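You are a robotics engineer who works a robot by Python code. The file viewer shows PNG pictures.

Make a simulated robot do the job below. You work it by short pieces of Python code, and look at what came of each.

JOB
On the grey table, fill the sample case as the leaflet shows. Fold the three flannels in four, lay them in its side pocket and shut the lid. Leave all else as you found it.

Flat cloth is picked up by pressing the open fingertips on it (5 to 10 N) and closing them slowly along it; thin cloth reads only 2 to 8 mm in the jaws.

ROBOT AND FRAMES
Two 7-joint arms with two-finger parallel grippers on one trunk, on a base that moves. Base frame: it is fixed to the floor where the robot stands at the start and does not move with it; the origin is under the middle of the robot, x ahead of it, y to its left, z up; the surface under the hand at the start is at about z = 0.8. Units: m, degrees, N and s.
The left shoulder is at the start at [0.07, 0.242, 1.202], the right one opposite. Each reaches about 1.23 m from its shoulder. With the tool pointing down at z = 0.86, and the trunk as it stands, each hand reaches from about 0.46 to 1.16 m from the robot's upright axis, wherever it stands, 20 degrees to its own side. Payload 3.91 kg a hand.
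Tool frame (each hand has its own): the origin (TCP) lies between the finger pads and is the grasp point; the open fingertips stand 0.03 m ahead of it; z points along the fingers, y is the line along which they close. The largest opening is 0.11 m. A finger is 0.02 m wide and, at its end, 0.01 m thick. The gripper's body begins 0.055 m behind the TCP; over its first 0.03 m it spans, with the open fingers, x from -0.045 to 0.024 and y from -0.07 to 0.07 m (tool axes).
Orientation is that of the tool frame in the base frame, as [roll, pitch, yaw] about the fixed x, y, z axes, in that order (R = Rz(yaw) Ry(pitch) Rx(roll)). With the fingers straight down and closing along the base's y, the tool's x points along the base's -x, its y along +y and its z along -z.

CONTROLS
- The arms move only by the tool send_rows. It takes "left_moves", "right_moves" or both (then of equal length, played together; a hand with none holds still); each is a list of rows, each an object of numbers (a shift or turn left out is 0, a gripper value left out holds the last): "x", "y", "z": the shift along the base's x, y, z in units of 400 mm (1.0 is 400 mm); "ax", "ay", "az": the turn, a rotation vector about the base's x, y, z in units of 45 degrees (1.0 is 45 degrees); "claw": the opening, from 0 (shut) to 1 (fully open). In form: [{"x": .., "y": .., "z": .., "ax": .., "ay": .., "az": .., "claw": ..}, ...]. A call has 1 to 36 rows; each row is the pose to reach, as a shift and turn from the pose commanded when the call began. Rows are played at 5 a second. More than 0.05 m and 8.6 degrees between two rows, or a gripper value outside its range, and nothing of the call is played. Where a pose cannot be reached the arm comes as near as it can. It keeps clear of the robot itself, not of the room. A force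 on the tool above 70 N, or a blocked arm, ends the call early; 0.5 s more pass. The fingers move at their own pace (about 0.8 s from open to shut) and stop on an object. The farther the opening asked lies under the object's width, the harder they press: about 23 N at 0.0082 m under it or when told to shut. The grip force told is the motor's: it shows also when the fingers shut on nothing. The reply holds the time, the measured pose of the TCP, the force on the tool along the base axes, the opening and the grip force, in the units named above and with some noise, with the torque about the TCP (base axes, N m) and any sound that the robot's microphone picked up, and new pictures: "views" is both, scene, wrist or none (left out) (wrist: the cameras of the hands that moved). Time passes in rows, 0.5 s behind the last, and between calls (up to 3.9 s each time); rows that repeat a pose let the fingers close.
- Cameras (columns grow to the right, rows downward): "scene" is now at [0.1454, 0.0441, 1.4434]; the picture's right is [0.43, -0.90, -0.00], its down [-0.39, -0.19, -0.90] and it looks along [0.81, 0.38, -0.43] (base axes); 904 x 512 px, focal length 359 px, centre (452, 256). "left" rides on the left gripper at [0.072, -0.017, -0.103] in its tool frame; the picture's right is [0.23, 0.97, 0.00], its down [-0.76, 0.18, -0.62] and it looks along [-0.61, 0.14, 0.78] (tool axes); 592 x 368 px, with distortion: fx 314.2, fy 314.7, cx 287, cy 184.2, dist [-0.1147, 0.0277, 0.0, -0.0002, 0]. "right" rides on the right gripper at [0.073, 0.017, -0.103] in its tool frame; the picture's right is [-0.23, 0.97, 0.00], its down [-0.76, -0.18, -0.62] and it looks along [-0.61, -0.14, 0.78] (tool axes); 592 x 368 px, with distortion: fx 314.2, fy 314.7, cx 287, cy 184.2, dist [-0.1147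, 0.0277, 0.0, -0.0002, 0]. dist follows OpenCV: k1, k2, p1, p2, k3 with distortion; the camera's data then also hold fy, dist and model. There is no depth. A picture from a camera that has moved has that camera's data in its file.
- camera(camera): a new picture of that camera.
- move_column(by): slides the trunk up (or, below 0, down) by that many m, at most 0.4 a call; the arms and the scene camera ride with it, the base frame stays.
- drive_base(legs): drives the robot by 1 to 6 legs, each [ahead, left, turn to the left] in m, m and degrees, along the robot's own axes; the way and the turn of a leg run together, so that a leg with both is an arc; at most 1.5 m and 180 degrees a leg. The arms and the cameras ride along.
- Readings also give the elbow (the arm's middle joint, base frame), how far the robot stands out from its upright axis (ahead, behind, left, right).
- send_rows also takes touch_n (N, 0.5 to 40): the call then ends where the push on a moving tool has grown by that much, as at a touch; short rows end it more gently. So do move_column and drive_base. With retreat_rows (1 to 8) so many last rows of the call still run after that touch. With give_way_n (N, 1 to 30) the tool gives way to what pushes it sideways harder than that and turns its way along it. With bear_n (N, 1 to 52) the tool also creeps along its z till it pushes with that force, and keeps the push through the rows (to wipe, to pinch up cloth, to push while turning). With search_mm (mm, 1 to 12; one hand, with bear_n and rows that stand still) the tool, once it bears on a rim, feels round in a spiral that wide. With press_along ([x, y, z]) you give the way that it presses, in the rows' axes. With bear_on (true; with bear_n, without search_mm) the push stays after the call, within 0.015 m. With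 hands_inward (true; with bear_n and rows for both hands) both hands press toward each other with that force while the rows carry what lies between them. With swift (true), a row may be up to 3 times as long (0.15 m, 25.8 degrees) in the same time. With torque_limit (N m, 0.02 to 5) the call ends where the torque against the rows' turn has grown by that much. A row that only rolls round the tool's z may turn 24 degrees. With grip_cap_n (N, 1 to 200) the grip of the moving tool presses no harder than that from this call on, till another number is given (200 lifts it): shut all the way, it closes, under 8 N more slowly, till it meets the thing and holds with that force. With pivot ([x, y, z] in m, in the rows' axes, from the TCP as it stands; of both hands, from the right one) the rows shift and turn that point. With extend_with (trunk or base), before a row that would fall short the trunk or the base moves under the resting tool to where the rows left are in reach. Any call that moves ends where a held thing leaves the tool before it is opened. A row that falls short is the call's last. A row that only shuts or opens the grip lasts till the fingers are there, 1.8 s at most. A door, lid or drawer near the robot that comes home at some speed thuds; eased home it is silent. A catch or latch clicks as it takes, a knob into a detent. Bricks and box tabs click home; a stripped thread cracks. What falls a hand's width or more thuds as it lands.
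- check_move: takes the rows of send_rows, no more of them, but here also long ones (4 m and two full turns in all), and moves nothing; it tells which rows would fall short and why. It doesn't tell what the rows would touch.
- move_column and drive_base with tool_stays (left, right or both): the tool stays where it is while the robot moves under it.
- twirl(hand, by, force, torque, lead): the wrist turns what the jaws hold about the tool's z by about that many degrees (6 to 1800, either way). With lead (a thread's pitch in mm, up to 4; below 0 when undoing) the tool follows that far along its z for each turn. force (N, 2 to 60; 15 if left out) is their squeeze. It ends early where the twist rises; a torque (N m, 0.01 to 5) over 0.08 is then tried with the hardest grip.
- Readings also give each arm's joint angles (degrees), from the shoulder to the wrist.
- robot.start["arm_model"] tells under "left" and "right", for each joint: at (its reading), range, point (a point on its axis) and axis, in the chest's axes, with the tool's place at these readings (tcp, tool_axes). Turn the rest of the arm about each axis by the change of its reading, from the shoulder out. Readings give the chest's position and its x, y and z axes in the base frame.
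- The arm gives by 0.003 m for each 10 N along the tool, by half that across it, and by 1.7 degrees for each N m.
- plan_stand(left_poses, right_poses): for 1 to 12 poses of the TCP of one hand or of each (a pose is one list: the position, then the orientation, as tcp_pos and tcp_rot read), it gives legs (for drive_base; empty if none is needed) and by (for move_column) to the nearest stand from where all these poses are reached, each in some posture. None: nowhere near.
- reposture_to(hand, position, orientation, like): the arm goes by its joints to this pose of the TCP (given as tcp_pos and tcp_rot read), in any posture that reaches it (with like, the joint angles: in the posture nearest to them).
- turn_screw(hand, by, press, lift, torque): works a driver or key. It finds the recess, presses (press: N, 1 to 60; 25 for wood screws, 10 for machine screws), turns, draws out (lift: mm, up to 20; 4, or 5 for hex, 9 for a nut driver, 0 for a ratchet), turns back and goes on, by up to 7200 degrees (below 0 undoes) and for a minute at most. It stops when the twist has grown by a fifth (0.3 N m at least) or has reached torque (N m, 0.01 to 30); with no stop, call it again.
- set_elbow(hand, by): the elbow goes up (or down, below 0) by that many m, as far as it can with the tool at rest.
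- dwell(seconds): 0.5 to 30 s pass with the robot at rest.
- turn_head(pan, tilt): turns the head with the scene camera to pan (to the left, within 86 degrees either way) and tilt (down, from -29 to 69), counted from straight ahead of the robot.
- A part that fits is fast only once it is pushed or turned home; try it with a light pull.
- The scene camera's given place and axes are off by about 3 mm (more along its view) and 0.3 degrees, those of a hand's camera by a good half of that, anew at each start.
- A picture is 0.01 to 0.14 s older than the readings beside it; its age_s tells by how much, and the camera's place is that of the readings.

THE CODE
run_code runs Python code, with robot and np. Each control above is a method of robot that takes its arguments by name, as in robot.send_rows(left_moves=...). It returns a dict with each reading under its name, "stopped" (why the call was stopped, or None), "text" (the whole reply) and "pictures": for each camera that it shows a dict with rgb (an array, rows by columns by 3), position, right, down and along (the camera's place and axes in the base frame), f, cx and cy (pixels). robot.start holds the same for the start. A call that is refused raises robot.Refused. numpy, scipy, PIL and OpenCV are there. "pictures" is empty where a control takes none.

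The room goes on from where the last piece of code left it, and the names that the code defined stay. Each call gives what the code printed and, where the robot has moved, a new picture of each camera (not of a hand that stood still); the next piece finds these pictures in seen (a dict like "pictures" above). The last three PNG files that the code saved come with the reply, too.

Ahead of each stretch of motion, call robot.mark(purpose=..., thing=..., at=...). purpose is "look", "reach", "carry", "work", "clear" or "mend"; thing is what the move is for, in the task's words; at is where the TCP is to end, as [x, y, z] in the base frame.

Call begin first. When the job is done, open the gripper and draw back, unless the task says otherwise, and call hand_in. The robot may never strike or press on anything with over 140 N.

Request:
begin()

```text
The code runs in /workdir/runs/start0.
time: 0.0
left_tcp_pos: [0.6501, 0.6513, 1.2545]
left_tcp_rot: [180.0, 0.0, 180.0]
left_ft_force: [0.0, 0.0, 0.0]
left_moment: [0.0, 0.0, 0.0]
left_opening: 0.11
left_grasp_force: 0.1
left_joint angles: [-10.8, 113.2, 17.8, 97.8, 113.1, -92.2, 14.1]
left_elbow: [0.147, 0.735, 1.416]
right_tcp_pos: [0.7397, -0.0226, 1.2047]
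right_tcp_rot: [-179.9, -0.1, 180.0]
right_ft_force: [0.0, 0.0, 0.0]
right_moment: [0.0, 0.0, 0.0]
right_opening: 0.11
right_grasp_force: 0.0
right_joint angles: [105.6, 30.4, -88.4, 100.8, -75.3, 96.5, -108.5]
right_elbow: [0.537, -0.485, 1.334]
trunk travel left (down, up): [-0.647, 0.293]
robot x, y, heading: [0.0007, 0.0027, -0.0]
stands out: [0.8, 0.27, 0.83, 0.56]
chest position: [0.0101, 0.004, 1.2016]
chest axes: [[1.0, -0.0002, -0.0084], [0.0002, 1.0, -0.0034], [0.0084, 0.0034, 1.0]]
head pan, tilt: [25.3, 25.2]
at 0 s; pictures: scene, right, left
```

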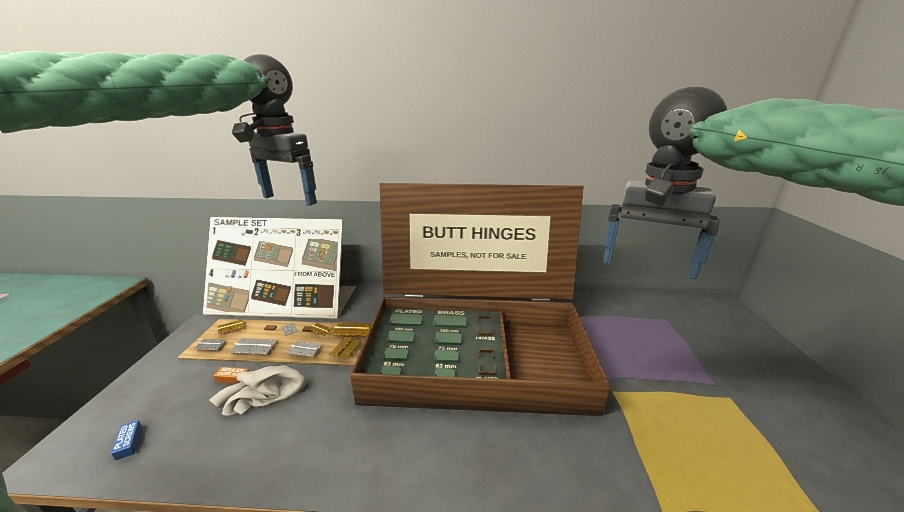

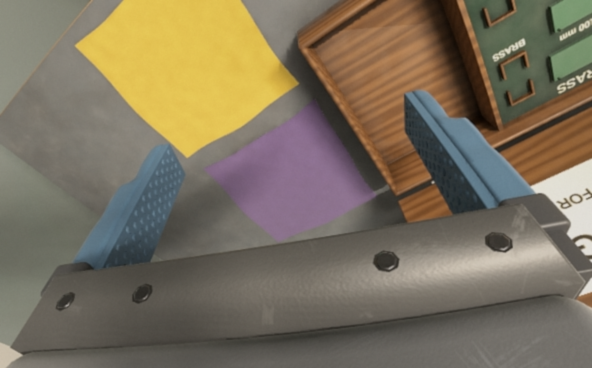

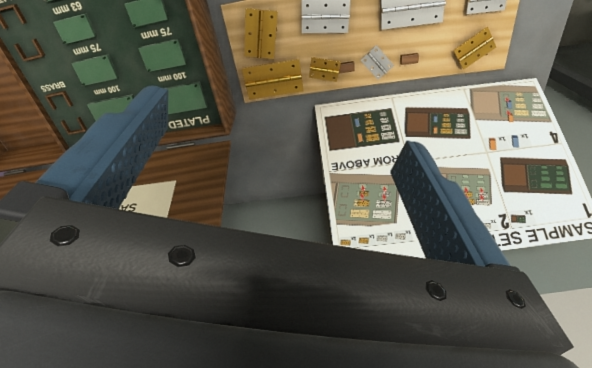

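```python
from PIL import Image
import cv2, os
print(os.getcwd())
print(robot.start.keys())
print({k:(v if k!='rgb' else v.shape) for k,v in robot.start['pictures']['scene'].items()})
print({k:(v if k!='rgb' else v.shape) for k,v in robot.start['pictures']['left'].items()})
print({k:(v if k!='rgb' else v.shape) for k,v in robot.start['pictures']['right'].items()})
print(robot.start['arm_model'])
def crop(p,box,s,name):
    rgb=p['rgb'] if isinstance(p,dict) else p
    im=Image.fromarray(rgb).crop(box)
    im=im.resize((int(im.width*s),int(im.height*s)),Image.LANCZOS)
    im.save(name)
P0=robot.start['pictures']
crop(P0['scene'],(190,205,360,325),7,'a.png')
crop(P0['scene'],(170,300,390,425),6,'b.png')
Image.fromarray(P0['left']['rgb']).rotate(180).resize((592*2,368*2),Image.LANCZOS).save('c.png')
print([m for m in dir(robot) if not m.startswith('_')])
```

```text
/workdir/runs/start0
dict_keys(['stopped', 'text', 'time', 'left_tcp_pos', 'left_tcp_rot', 'left_ft_force', 'left_moment', 'left_opening', 'left_grasp_force', 'left_joint angles', 'left_elbow', 'right_tcp_pos', 'right_tcp_rot', 'right_ft_force', 'right_moment', 'right_opening', 'right_grasp_force', 'right_joint angles', 'right_elbow', 'trunk travel left (down, up)', 'robot x, y, heading', 'stands out', 'chest position', 'chest axes', 'head pan, tilt', 'pictures', 'arm_model'])
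{'position': array([0.1454, 0.0441, 1.4434]), 'right': array([ 4.269e-01, -9.043e-01, -6.000e-04]), 'down': array([-0.3932, -0.1851, -0.9006]), 'along': array([ 0.8143,  0.3847, -0.4346]), 'f': 358.9, 'cx': 452.0, 'cy': 256.0, 'age_s': 0.036, 'rgb': (512, 904, 3)}
{'position': array([0.5777, 0.6343, 1.3583]), 'right': array([-0.2278,  0.9737,  0.0013]), 'down': array([0.762 , 0.1775, 0.6228]), 'along': array([ 0.6062,  0.1429, -0.7824]), 'f': 314.2, 'cx': 287.0, 'cy': 184.2, 'fy': 314.7, 'dist': array([-0.1147,  0.0277,  0.    , -0.0002,  0.    ]), 'model': 'radial', 'age_s': 0.046, 'rgb': (368, 592, 3)}
{'position': array([ 0.6668, -0.0056,  1.3085]), 'right': array([ 2.273e-01,  9.738e-01, -5.000e-04]), 'down': array([ 0.7624, -0.1777,  0.6223]), 'along': array([ 0.6058, -0.1418, -0.7829]), 'f': 314.2, 'cx': 287.0, 'cy': 184.2, 'fy': 314.7, 'dist': array([-0.1147,  0.0277,  0.    , -0.0002,  0.    ]), 'model': 'radial', 'age_s': 0.023, 'rgb': (368, 592, 3)}
{'left': {'at': [-10.79, 113.23, 17.84, 97.76, 113.12, -92.19, 14.11], 'range': [[-66.0, 170.0], [-23.0, 147.0], [-147.0, 147.0], [2.0, 144.0], [-164.0, 164.0], [-115.0, 115.0], [-172.0, 172.0]], 'point': [[0.0599, 0.1518, 0.0018], [0.0599, 0.2385, 0.0021], [0.0713, 0.3873, 0.0655], [0.1346, 0.7302, 0.2175], [0.2969, 0.7244, 0.2408], [0.6256, 0.6416, 0.2587], [0.6265, 0.642, 0.2037]], 'axis': [[0.0, -1.0, -0.0034], [0.9839, 0.0006, -0.179], [-0.0705, -0.9176, -0.3911], [0.1449, 0.3785, -0.9142], [-0.9684, 0.2439, -0.0525], [-0.2437, -0.9698, -0.0107], [-0.0164, -0.0069, 0.9998]], 'slides': [False, False, False, False, False, False, False], 'tcp': [0.6287, 0.6429, 0.0687], 'tool_axes': [[-0.9999, 0.0, -0.0164], [-0.0001, 1.0, 0.0069], [0.0164, 0.0069, -0.9998]]}, 'right': {'at': [105.57, 30.45, -88.37, 100.83, -75.31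, 96.46, -108.55], 'range': [[-66.0, 170.0], [-23.0, 147.0], [-147.0, 147.0], [2.0, 144.0], [-164.0, 164.0], [-115.0, 115.0], [-172.0, 172.0]], 'point': [[0.0599, -0.1599, 0.0007], [0.0599, -0.2465, 0.0004], [0.1943, -0.3289, 0.0388], [0.5257, -0.489, 0.1347], [0.6095, -0.3512, 0.1642], [0.7163, -0.0317, 0.2058], [0.7172, -0.0314, 0.1508]], 'axis': [[0.0, -1.0, -0.0034], [0.2765, 0.0032, -0.961], [0.8285, -0.5075, 0.2367], [-0.2902, -0.0277, 0.9566], [0.3147, 0.9412, 0.1228], [-0.9478, 0.3186, -0.0133], [0.0158, 0.0055, -0.9999]], 'slides': [False, False, False, False, False, False, False], 'tcp': [0.7193, -0.0306, 0.0159], 'tool_axes': [[-0.9999, 0.0005, -0.0158], [0.0004, 1.0, 0.0055], [0.0158, 0.0055, -0.9999]]}}
['Refused', 'start']
at 0 s; pictures: a.png, b.png, c.png
```

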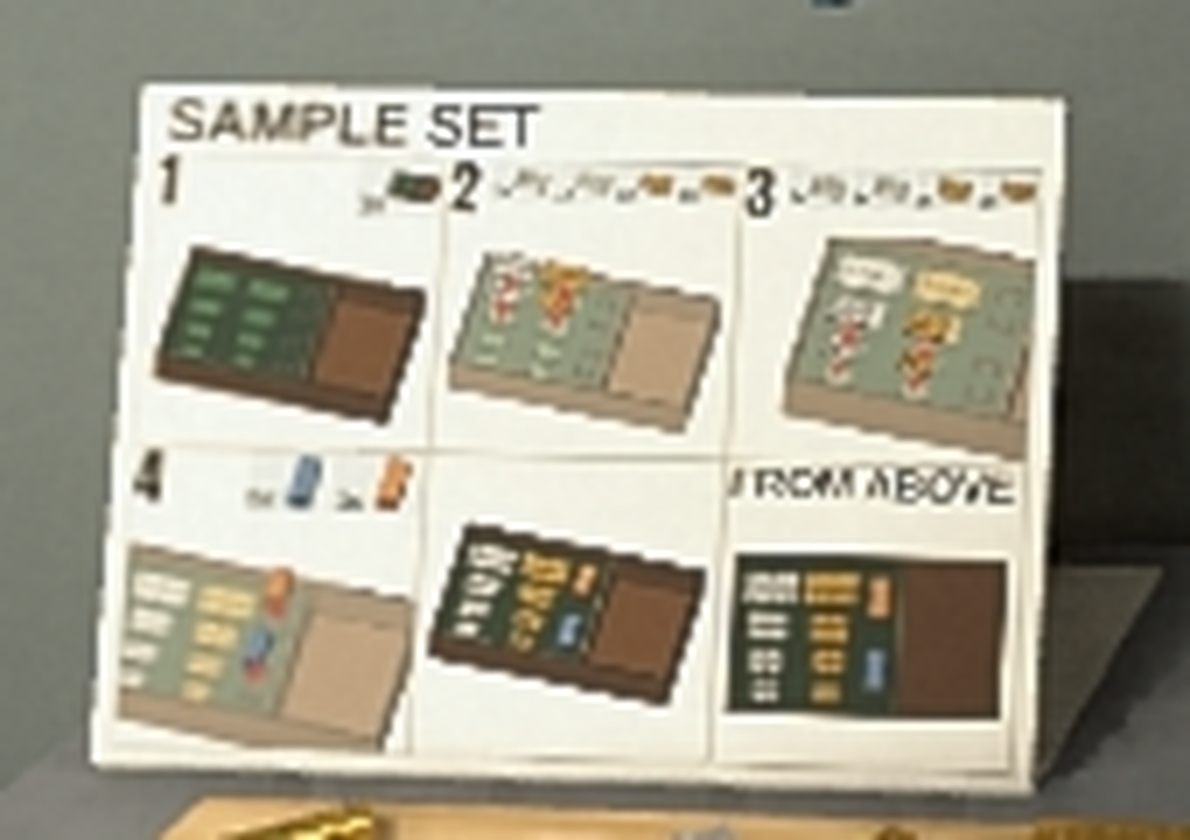

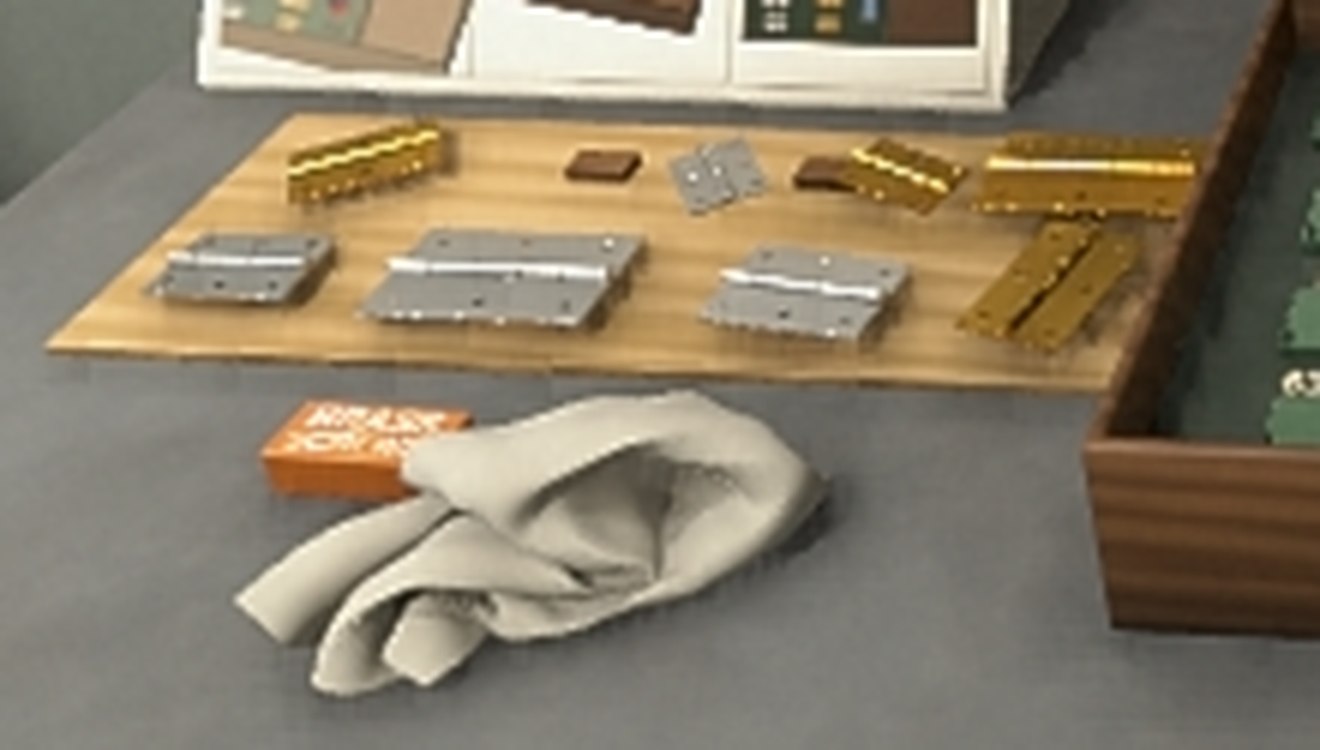

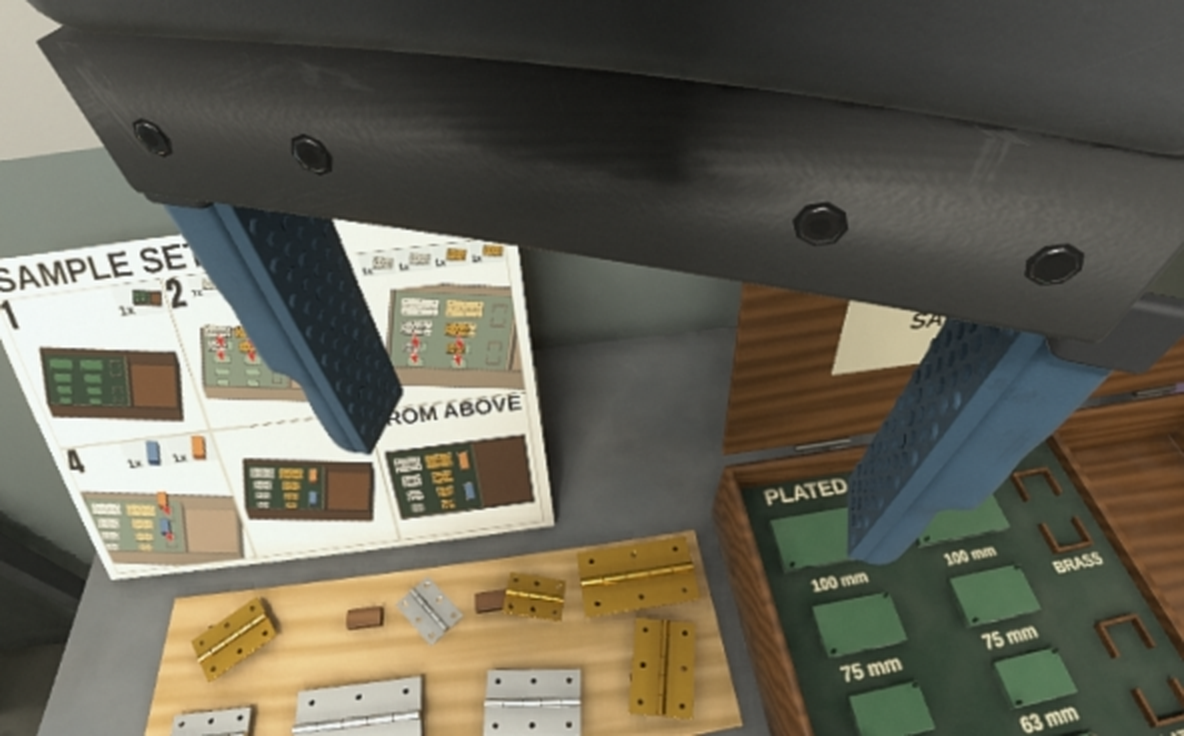

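```python
from scipy.spatial.transform import Rotation as Rot
def proj(p,X):
    X=np.asarray(X,float); d=X-np.asarray(p['position'])
    x=d@p['right']; y=d@p['down']; z=d@p['along']
    x=x/z; y=y/z
    if 'dist' in p:
        k1,k2,p1,p2,k3=p['dist']; r2=x*x+y*y
        s=1+k1*r2+k2*r2**2+k3*r2**3
        x,y=x*s+2*p1*x*y+p2*(r2+2*x*x), y*s+p1*(r2+2*y*y)+2*p2*x*y
    return np.stack([p['f']*x+p['cx'],p.get('fy',p['f'])*y+p['cy']],-1)
def ray(p,u,v):
    if 'dist' in p:
        K=np.array([[p['f'],0,p['cx']],[0,p['fy'],p['cy']],[0,0,1]])
        x,y=cv2.undistortPointsIter(np.array([[[u,v]]],float),K,np.array(p['dist'],float),None,None,(cv2.TERM_CRITERIA_COUNT|cv2.TERM_CRITERIA_EPS,50,1e-9))[0,0]
    else:
        x=(u-p['cx'])/p['f']; y=(v-p['cy'])/p['f']
    d=x*np.array(p['right'])+y*np.array(p['down'])+np.array(p['along'])
    return d/np.linalg.norm(d)
def hit(p,u,v,z):
    d=ray(p,u,v); o=np.array(p['position']); return o+d*(z-o[2])/d[2]
def tri(obs):
    A=np.zeros((3,3));b=np.zeros(3)
    for p,u,v in obs:
        d=ray(p,u,v);M=np.eye(3)-np.outer(d,d);A+=M;b+=M@np.array(p['position'])
    X=np.linalg.solve(A,b)
    return X,[np.round(proj(p,X)-[u,v],1) for p,u,v in obs]
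S=P0['scene'];L=P0['left'];R_=P0['right']
# features
print('board FL',hit(S,178,358,.8))
print('table front',hit(S,10,494,.8),hit(S,350,510,.8))
print('case bottom',hit(S,355,404,.8),hit(S,604,414,.8))
print('purple corner',tri([(S,715,384),(R_,206,168)]))
print('yellow corner',tri([(S,728,396),(R_,188,157)]),tri([(S,615,391),(R_,298,84)]))
print('case FR top',tri([(S,608,383),(R_,298,38)]))
print('board BL',tri([(S,219,319),(L,592-175/2,368-598/2)]))
print('leaflet BR',tri([(S,337,318),(L,592-554/2,368-526/2)]))
```

```text
board FL [0.49655316 0.99739244 0.8       ]
table front [0.16275332 0.9025026  0.8       ] [0.39434347 0.35067539 0.8       ]
case bottom [0.57398556 0.48545921 0.8       ] [ 0.78157927 -0.01763973  0.8       ]
purple corner (array([ 0.98279016, -0.24679446,  0.8012262 ]), [array([-0.5,  0. ]), array([-0.5,  0.2])])
yellow corner (array([ 0.9458937 , -0.26633063,  0.80738866]), [array([ 0.4, -0. ]), array([ 0.3, -0.2])]) (array([ 0.85501256, -0.03297752,  0.80539378]), [array([-0.8, -0.3]), array([-1.1,  0.1])])
case FR top (array([ 0.76093246, -0.01131756,  0.90432096]), [array([1.4, 0.5]), array([ 2.1, -0.3])])
board BL (array([0.65376066, 1.06682259, 0.79945853]), [array([-0.5, -0. ]), array([-0.8,  0.3])])
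leaflet BR (array([0.81032398, 0.74448027, 0.80016048]), [array([ 0.1, -0.1]), array([ 0.1, -0.1])])
at 0 s; pictures: none, as the robot has not moved
```

```python
TH=np.radians(22.5)
def T2B(a,l,z=0.8): return np.array([a*np.cos(TH)-l*np.sin(TH),a*np.sin(TH)+l*np.cos(TH),z])
def B2T(X): return np.array([X[0]*np.cos(TH)+X[1]*np.sin(TH),-X[0]*np.sin(TH)+X[1]*np.cos(TH),X[2]])
def ortho(p,a0,a1,l0,l1,z,res=0.001,name=None,grid=0.05):
    # picture up = ahead (a), picture left = left (l)
    aa=np.arange(a1,a0,-res); ll=np.arange(l1,l0,-res)
    A,Lg=np.meshgrid(aa,ll,indexing='ij')
    X=np.stack([A*np.cos(TH)-Lg*np.sin(TH),A*np.sin(TH)+Lg*np.cos(TH),np.full_like(A,z)],-1)
    uv=proj(p,X).astype(np.float32)
    d=X-np.array(p['position']); zz=d@p['along']
    bad=(zz<0.01)|(((d@p['right'])**2+(d@p['down'])**2)>(zz*1.7)**2)
    uv[bad]=-100
    im=cv2.remap(p['rgb'],uv[...,0],uv[...,1],cv2.INTER_CUBIC)
    raw=im.copy()
    if grid:
        for a in np.arange(np.ceil(a0/grid)*grid,a1,grid):
            y=int(round((a1-a)/res)); 
            cv2.putText(im,f'{a:.2f}',(0,y),cv2.FONT_HERSHEY_SIMPLEX,0.4,(255,0,255),1)
            for l in np.arange(np.ceil(l0/grid)*grid,l1,grid):
                x=int(round((l1-l)/res)); cv2.drawMarker(im,(x,y),(255,0,255),cv2.MARKER_CROSS,5,1)
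        for l in np.arange(np.ceil(l0/grid)*grid,l1,grid):
            x=int(round((l1-l)/res)); cv2.putText(im,f'{l:.2f}',(x-12,12),cv2.FONT_HERSHEY_SIMPLEX,0.35,(255,0,255),1)
    if name: Image.fromarray(im).save(name)
    return raw
ortho(S,0.3,1.5,-1.0,1.0,0.8,0.0015,'a.png',0.1)
ortho(R_,0.3,1.4,-1.1,0.2,0.8,0.0012,'b.png',0.1)
ortho(L,0.7,1.2,0.1,0.85,0.81,0.0006,'c.png',0.05)
```

```text
at 0 s; pictures: a.png, b.png, c.png
```

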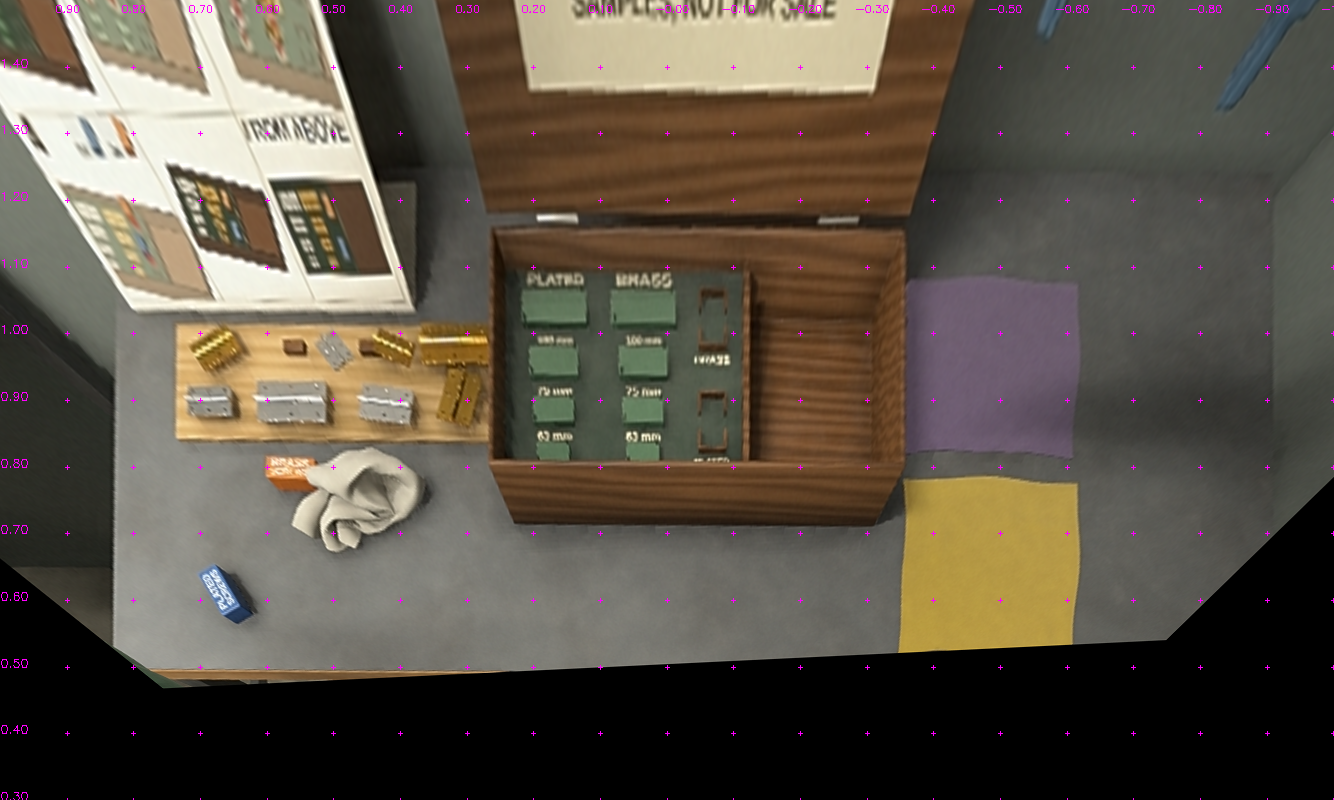

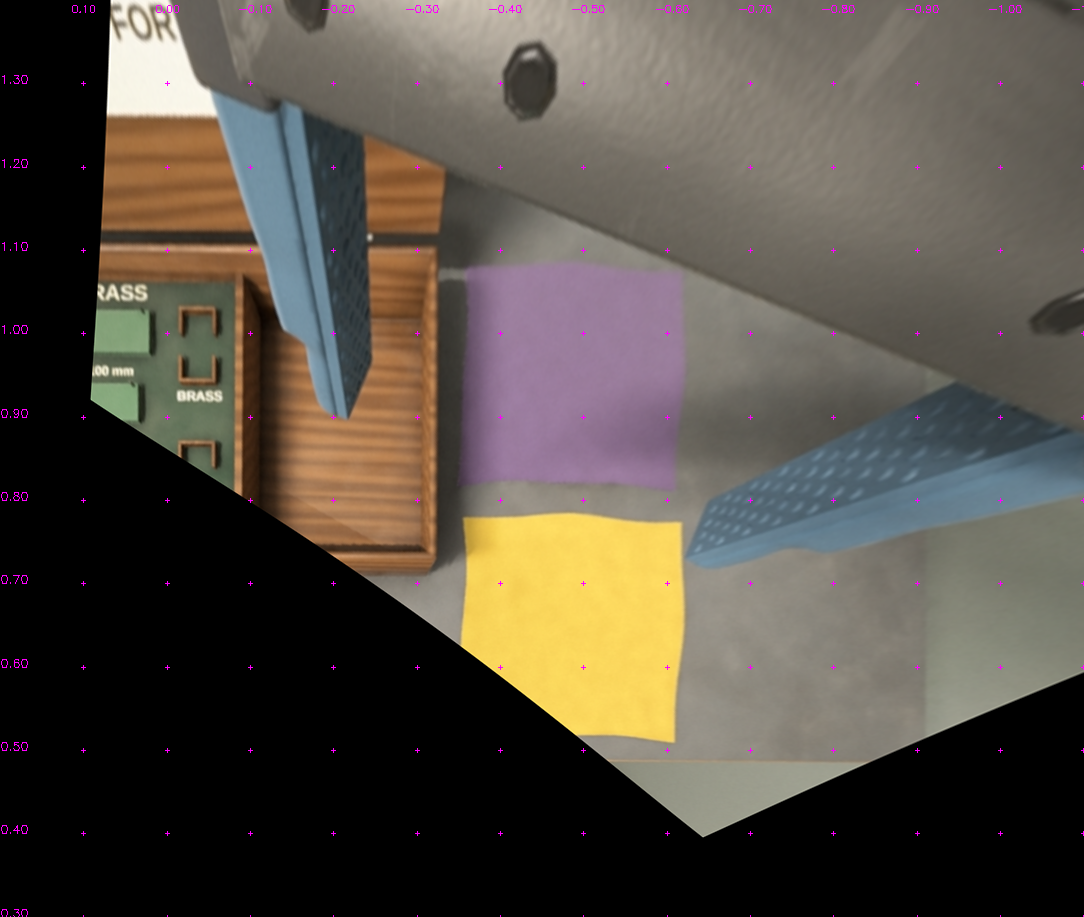

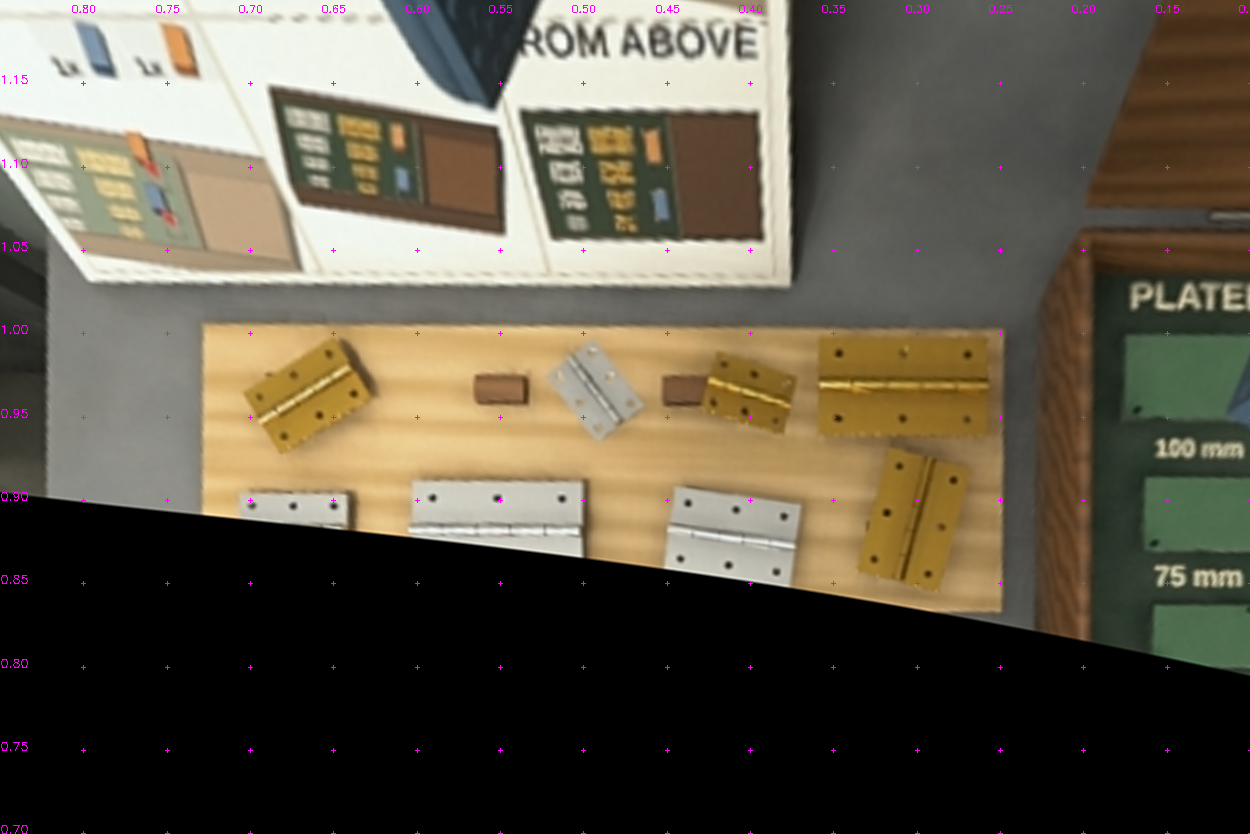

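```python
def snap(cam,n=6):
    acc=[];
    for i in range(n):
        r=robot.camera(camera=cam); p=r['pictures'][cam]; acc.append(p['rgb'].astype(float))
    p=dict(p); p['rgb']=np.clip(np.mean(acc,0),0,255).astype(np.uint8); p['r']=r
    return p
S=snap('scene');L=snap('left');R_=snap('right')
print(S['r']['text'])
def cropg(p,box,s,name,step=10,rot=False):
    rgb=p['rgb'] if isinstance(p,dict) else p
    x0,y0,x1,y1=box
    im=np.array(Image.fromarray(rgb).crop(box).resize((int((x1-x0)*s),int((y1-y0)*s)),Image.BICUBIC))
    if step:
      for x in range(int(np.ceil(x0/step)*step),x1,step):
        X=int((x-x0+.5)*s); cv2.line(im,(X,0),(X,6),(255,0,255),1); cv2.putText(im,str(x),(X-12,18),cv2.FONT_HERSHEY_SIMPLEX,0.38,(255,0,255),1)
      for y in range(int(np.ceil(y0/step)*step),y1,step):
        Y=int((y-y0+.5)*s); cv2.line(im,(0,Y),(6,Y),(255,0,255),1); cv2.putText(im,str(y),(8,Y+4),cv2.FONT_HERSHEY_SIMPLEX,0.38,(255,0,255),1)
        for x in range(int(np.ceil(x0/step)*step),x1,step):
            cv2.circle(im,(int((x-x0+.5)*s),Y),1,(255,0,255),-1)
    Image.fromarray(im).save(name)
cropg(S,(340,280,620,420),5,'a.png')
cropg(L,(0,0,260,170),5,'b.png')
cropg(R_,(280,0,592,230),4,'c.png')
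```

```text
taken
at 0 s; pictures: a.png, b.png, c.png
```

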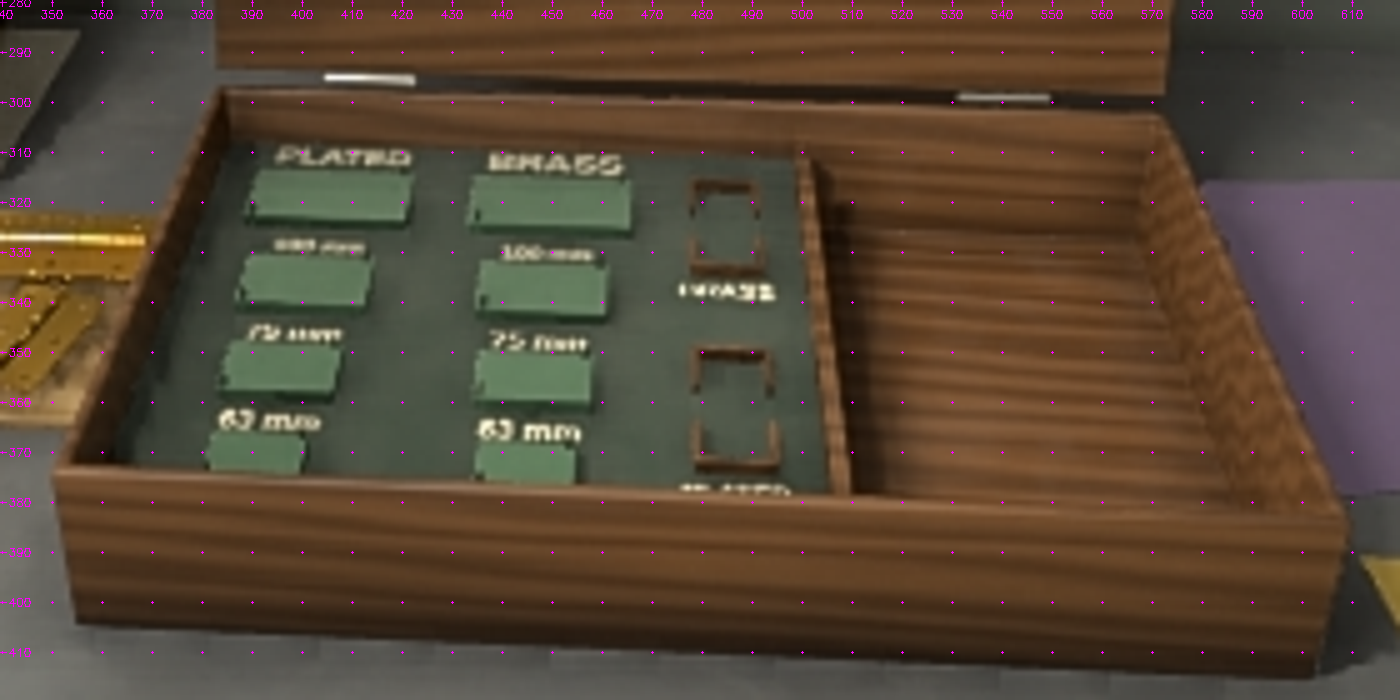

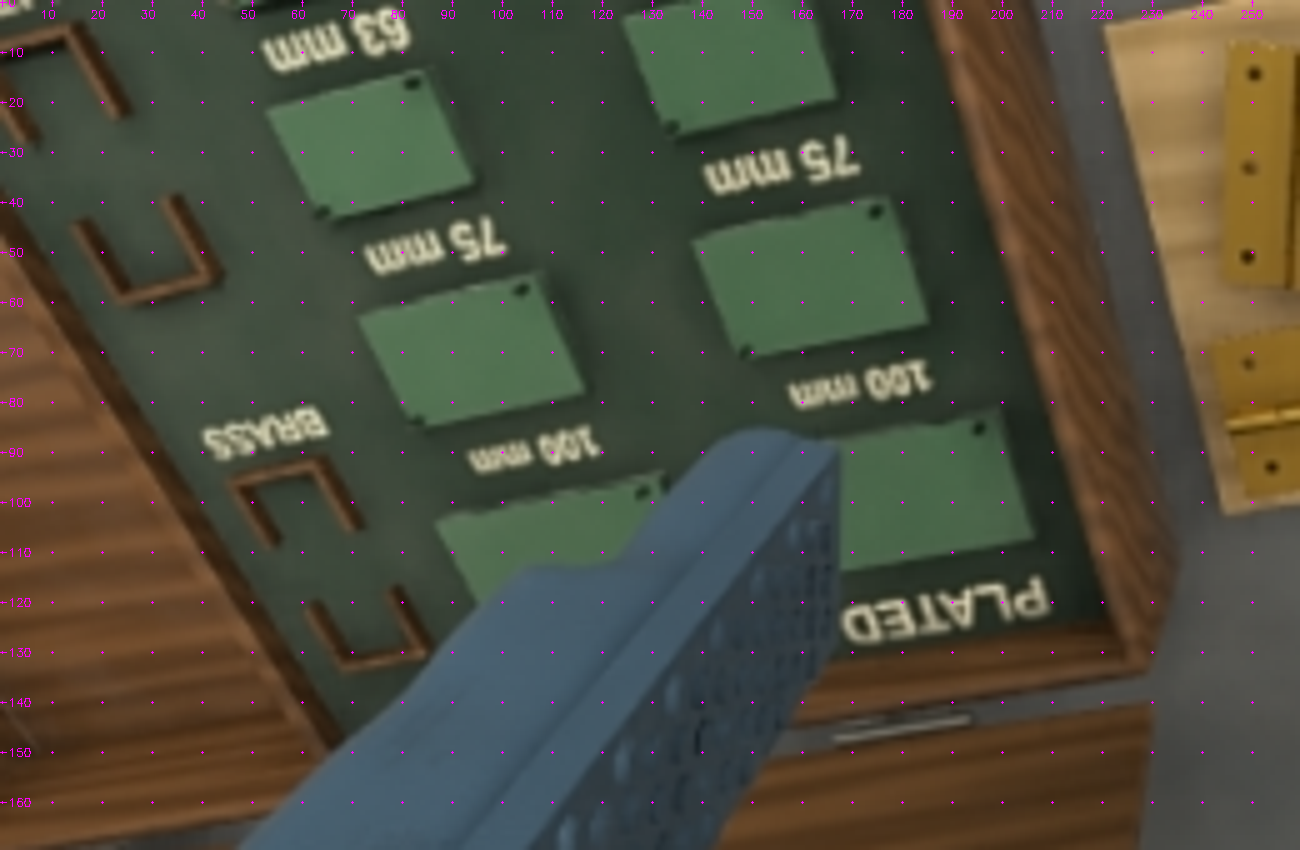

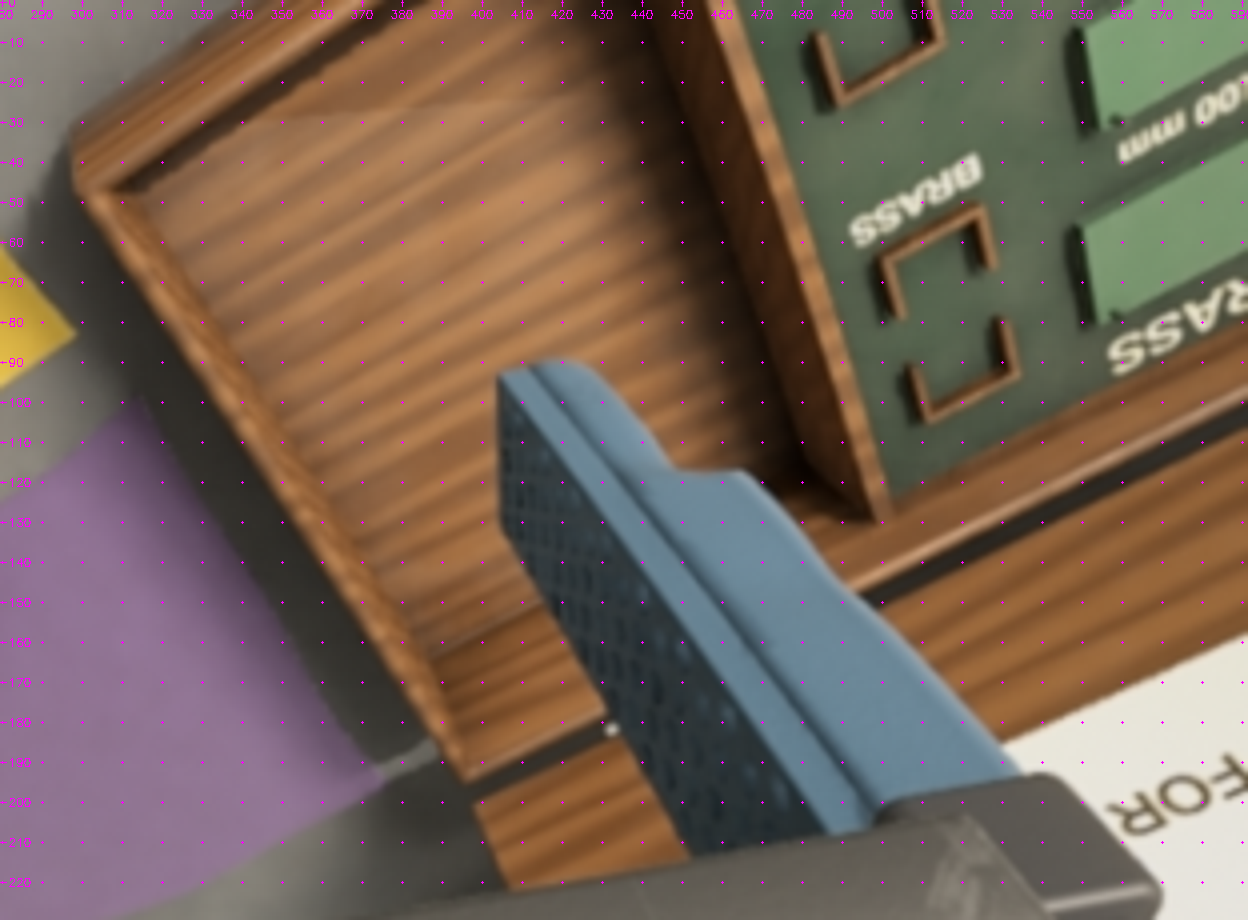

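```python
np.set_printoptions(precision=4,suppress=True)
def tt(name,obs):
    X,e=tri(obs); print(name,'T',B2T(X),e); return X
tt('case FR top',[(S,608.5,383),(R_,297.8,47)])
tt('case BR top',[(S,572,302.5),(R_,396,194.5)])
tt('case BL top',[(S,383,297),(L,229.5,134)])
tt('lid BL',[(S,382.7,293),(L,230,140)])
tt('lid BR',[(S,572.5,298),(R_,397,200.5)])
tt('brass100 FR',[(S,465.7,323.3),(L,86.6,103.6),(R_,549.5,56)])
tt('brass75 FR',[(S,461,340.5),(L,71,62.6),(R_,549.5,7)])
tt('brass75 BR',[(S,461,332),(L,84.5,85),(R_,554,32)])
tt('plated75 BL',[(S,390.5,330),(L,185,64)])
tt('plated100 BL',[(S,392,313),(L,206,107)])
tt('brassframe BR',[(S,491,316),(L,67.5,134),(R_,511,104.5)])
tt('brassframe FL',[(S,477.5,332),(L,64.5,90.5),(R_,525,50)])
tt('divider back',[(S,500,311),(R_,500,130)])
tt('pocket BR bottom',[(S,567,326),(R_,386,163)])
print('case bottom',B2T(hit(S,355,404,.8)),B2T(hit(S,602.5,415,.8)))
for z in (0.87,0.875,0.88): print(z,B2T(hit(S,350.5,373,z)),B2T(hit(S,608.5,383,z)))
# lid top
for a in (1.02,1.05,1.08,1.11):
    for uv in ((380,183),(583,185)):
        d=ray(S,*uv); o=np.array(S['position']); dt=B2T(d); ot=B2T(o); print(a,ot+dt*(a-ot[0])/dt[0])
```

```text
case FR top T [ 0.7102 -0.3091  0.8929] [array([1.6, 0.6]), array([ 2.3, -0.4])]
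case BR top T [ 1.0197 -0.3111  0.8859] [array([0.1, 0.1]), array([ 0.2, -0. ])]
case BL top T [1.0217 0.2262 0.8875] [array([ 0.2, -0.2]), array([ 0.3, -0.3])]
lid BL T [1.0275 0.2273 0.8977] [array([ 0.3, -0.3]), array([ 0.4, -0.5])]
lid BR T [ 1.0244 -0.3131  0.897 ] [array([0.5, 0.4]), array([0.9, 0.2])]
brass100 FR T [ 0.9308 -0.0136  0.8662] [array([0.2, 1.1]), array([-0.4,  0.5]), array([1.6, 0.4])]
brass75 FR T [ 0.8602 -0.0027  0.8659] [array([0.1, 1.1]), array([-0.5,  0.7]), array([1.6, 0.3])]
brass75 BR T [ 0.8997 -0.0015  0.8628] [array([-0. ,  0.6]), array([-0.3,  0.3]), array([0.8, 0.3])]
plated75 BL T [0.9003 0.1822 0.8638] [array([-0.1,  0. ]), array([-0.1,  0.1])]
plated100 BL T [0.9767 0.1932 0.864 ] [array([ 0.1, -0.1]), array([ 0.1, -0.1])]
brassframe BR T [ 0.9776 -0.0832  0.8638] [array([ 0.3, -0.4]), array([ 0.5, -0.9]), array([-0. ,  0.2])]
brassframe FL T [ 0.9018 -0.0438  0.8625] [array([-0.1,  0.7]), array([-0.5,  0.7]), array([0.6, 0. ])]
divider back T [ 1.0198 -0.1091  0.8539] [array([-0.6, -0.9]), array([-1.8, -0.8])]
pocket BR bottom T [ 0.9989 -0.3023  0.8192] [array([0.4, 0.3]), array([0.7, 0.1])]
case bottom [0.7161 0.2289 0.8   ] [ 0.7125 -0.3113  0.8   ]
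0.87 [0.7375 0.2368 0.87  ] [ 0.7348 -0.3185  0.87  ]
0.875 [0.7324 0.2346 0.875 ] [ 0.7298 -0.3159  0.875 ]
0.88 [0.7272 0.2324 0.88  ] [ 0.7247 -0.3132  0.88  ]
1.02 [1.02   0.2057 1.2202]
1.02 [ 1.02   -0.2892  1.2211]
1.05 [1.05   0.2133 1.2125]
1.05 [ 1.05   -0.2987  1.2134]
1.08 [1.08   0.2209 1.2048]
1.08 [ 1.08   -0.3082  1.2057]
1.11 [1.11   0.2285 1.1971]
1.11 [ 1.11   -0.3176  1.1981]
at 0 s; pictures: none, as the robot has not moved
```

```python
S=snap('scene',16);L=snap('left',16)
BL=tri([(S,203,314.5),(L,536,78.5)]);BR=tri([(S,337,318),(L,315,105)]);TR=tri([(S,341.7,219),(L,333,246)])
print(B2T(BL[0]),BL[1],B2T(BR[0]),BR[1],B2T(TR[0]),TR[1])
def planeview(p,O,ex,ey,w,h,res,name):
    xs=np.arange(-.01,w+.01,res); ys=np.arange(h+.01,-.01,-res)
    Xg,Yg=np.meshgrid(xs,ys)
    X=O+Xg[...,None]*ex+Yg[...,None]*ey
    uv=proj(p,X).astype(np.float32)
    im=cv2.remap(p['rgb'],uv[...,0],uv[...,1],cv2.INTER_LANCZOS4)
    Image.fromarray(im).save(name)
ex=BR[0]-BL[0];w=np.linalg.norm(ex);ex/=w;ey=TR[0]-BR[0];h=np.linalg.norm(ey);ey/=h
planeview(L,BL[0],ex,ey,w,h,0.00035,'a.png');planeview(S,BL[0],ex,ey,w,h,0.00035,'b.png')
cropg(L,(220,0,520,110),4.5,'c.png')
```

```text
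[1.0419 0.809  0.7929] [array([-0.8, -0.1]), array([-1.2,  0.4])] [1.0335 0.3777 0.8002] [array([ 0.1, -0.1]), array([ 0.1, -0.1])] [1.1273 0.3658 1.0766] [array([-3. ,  2.5]), array([-5. ,  6.5])]
at 0 s; pictures: a.png, b.png, c.png
```

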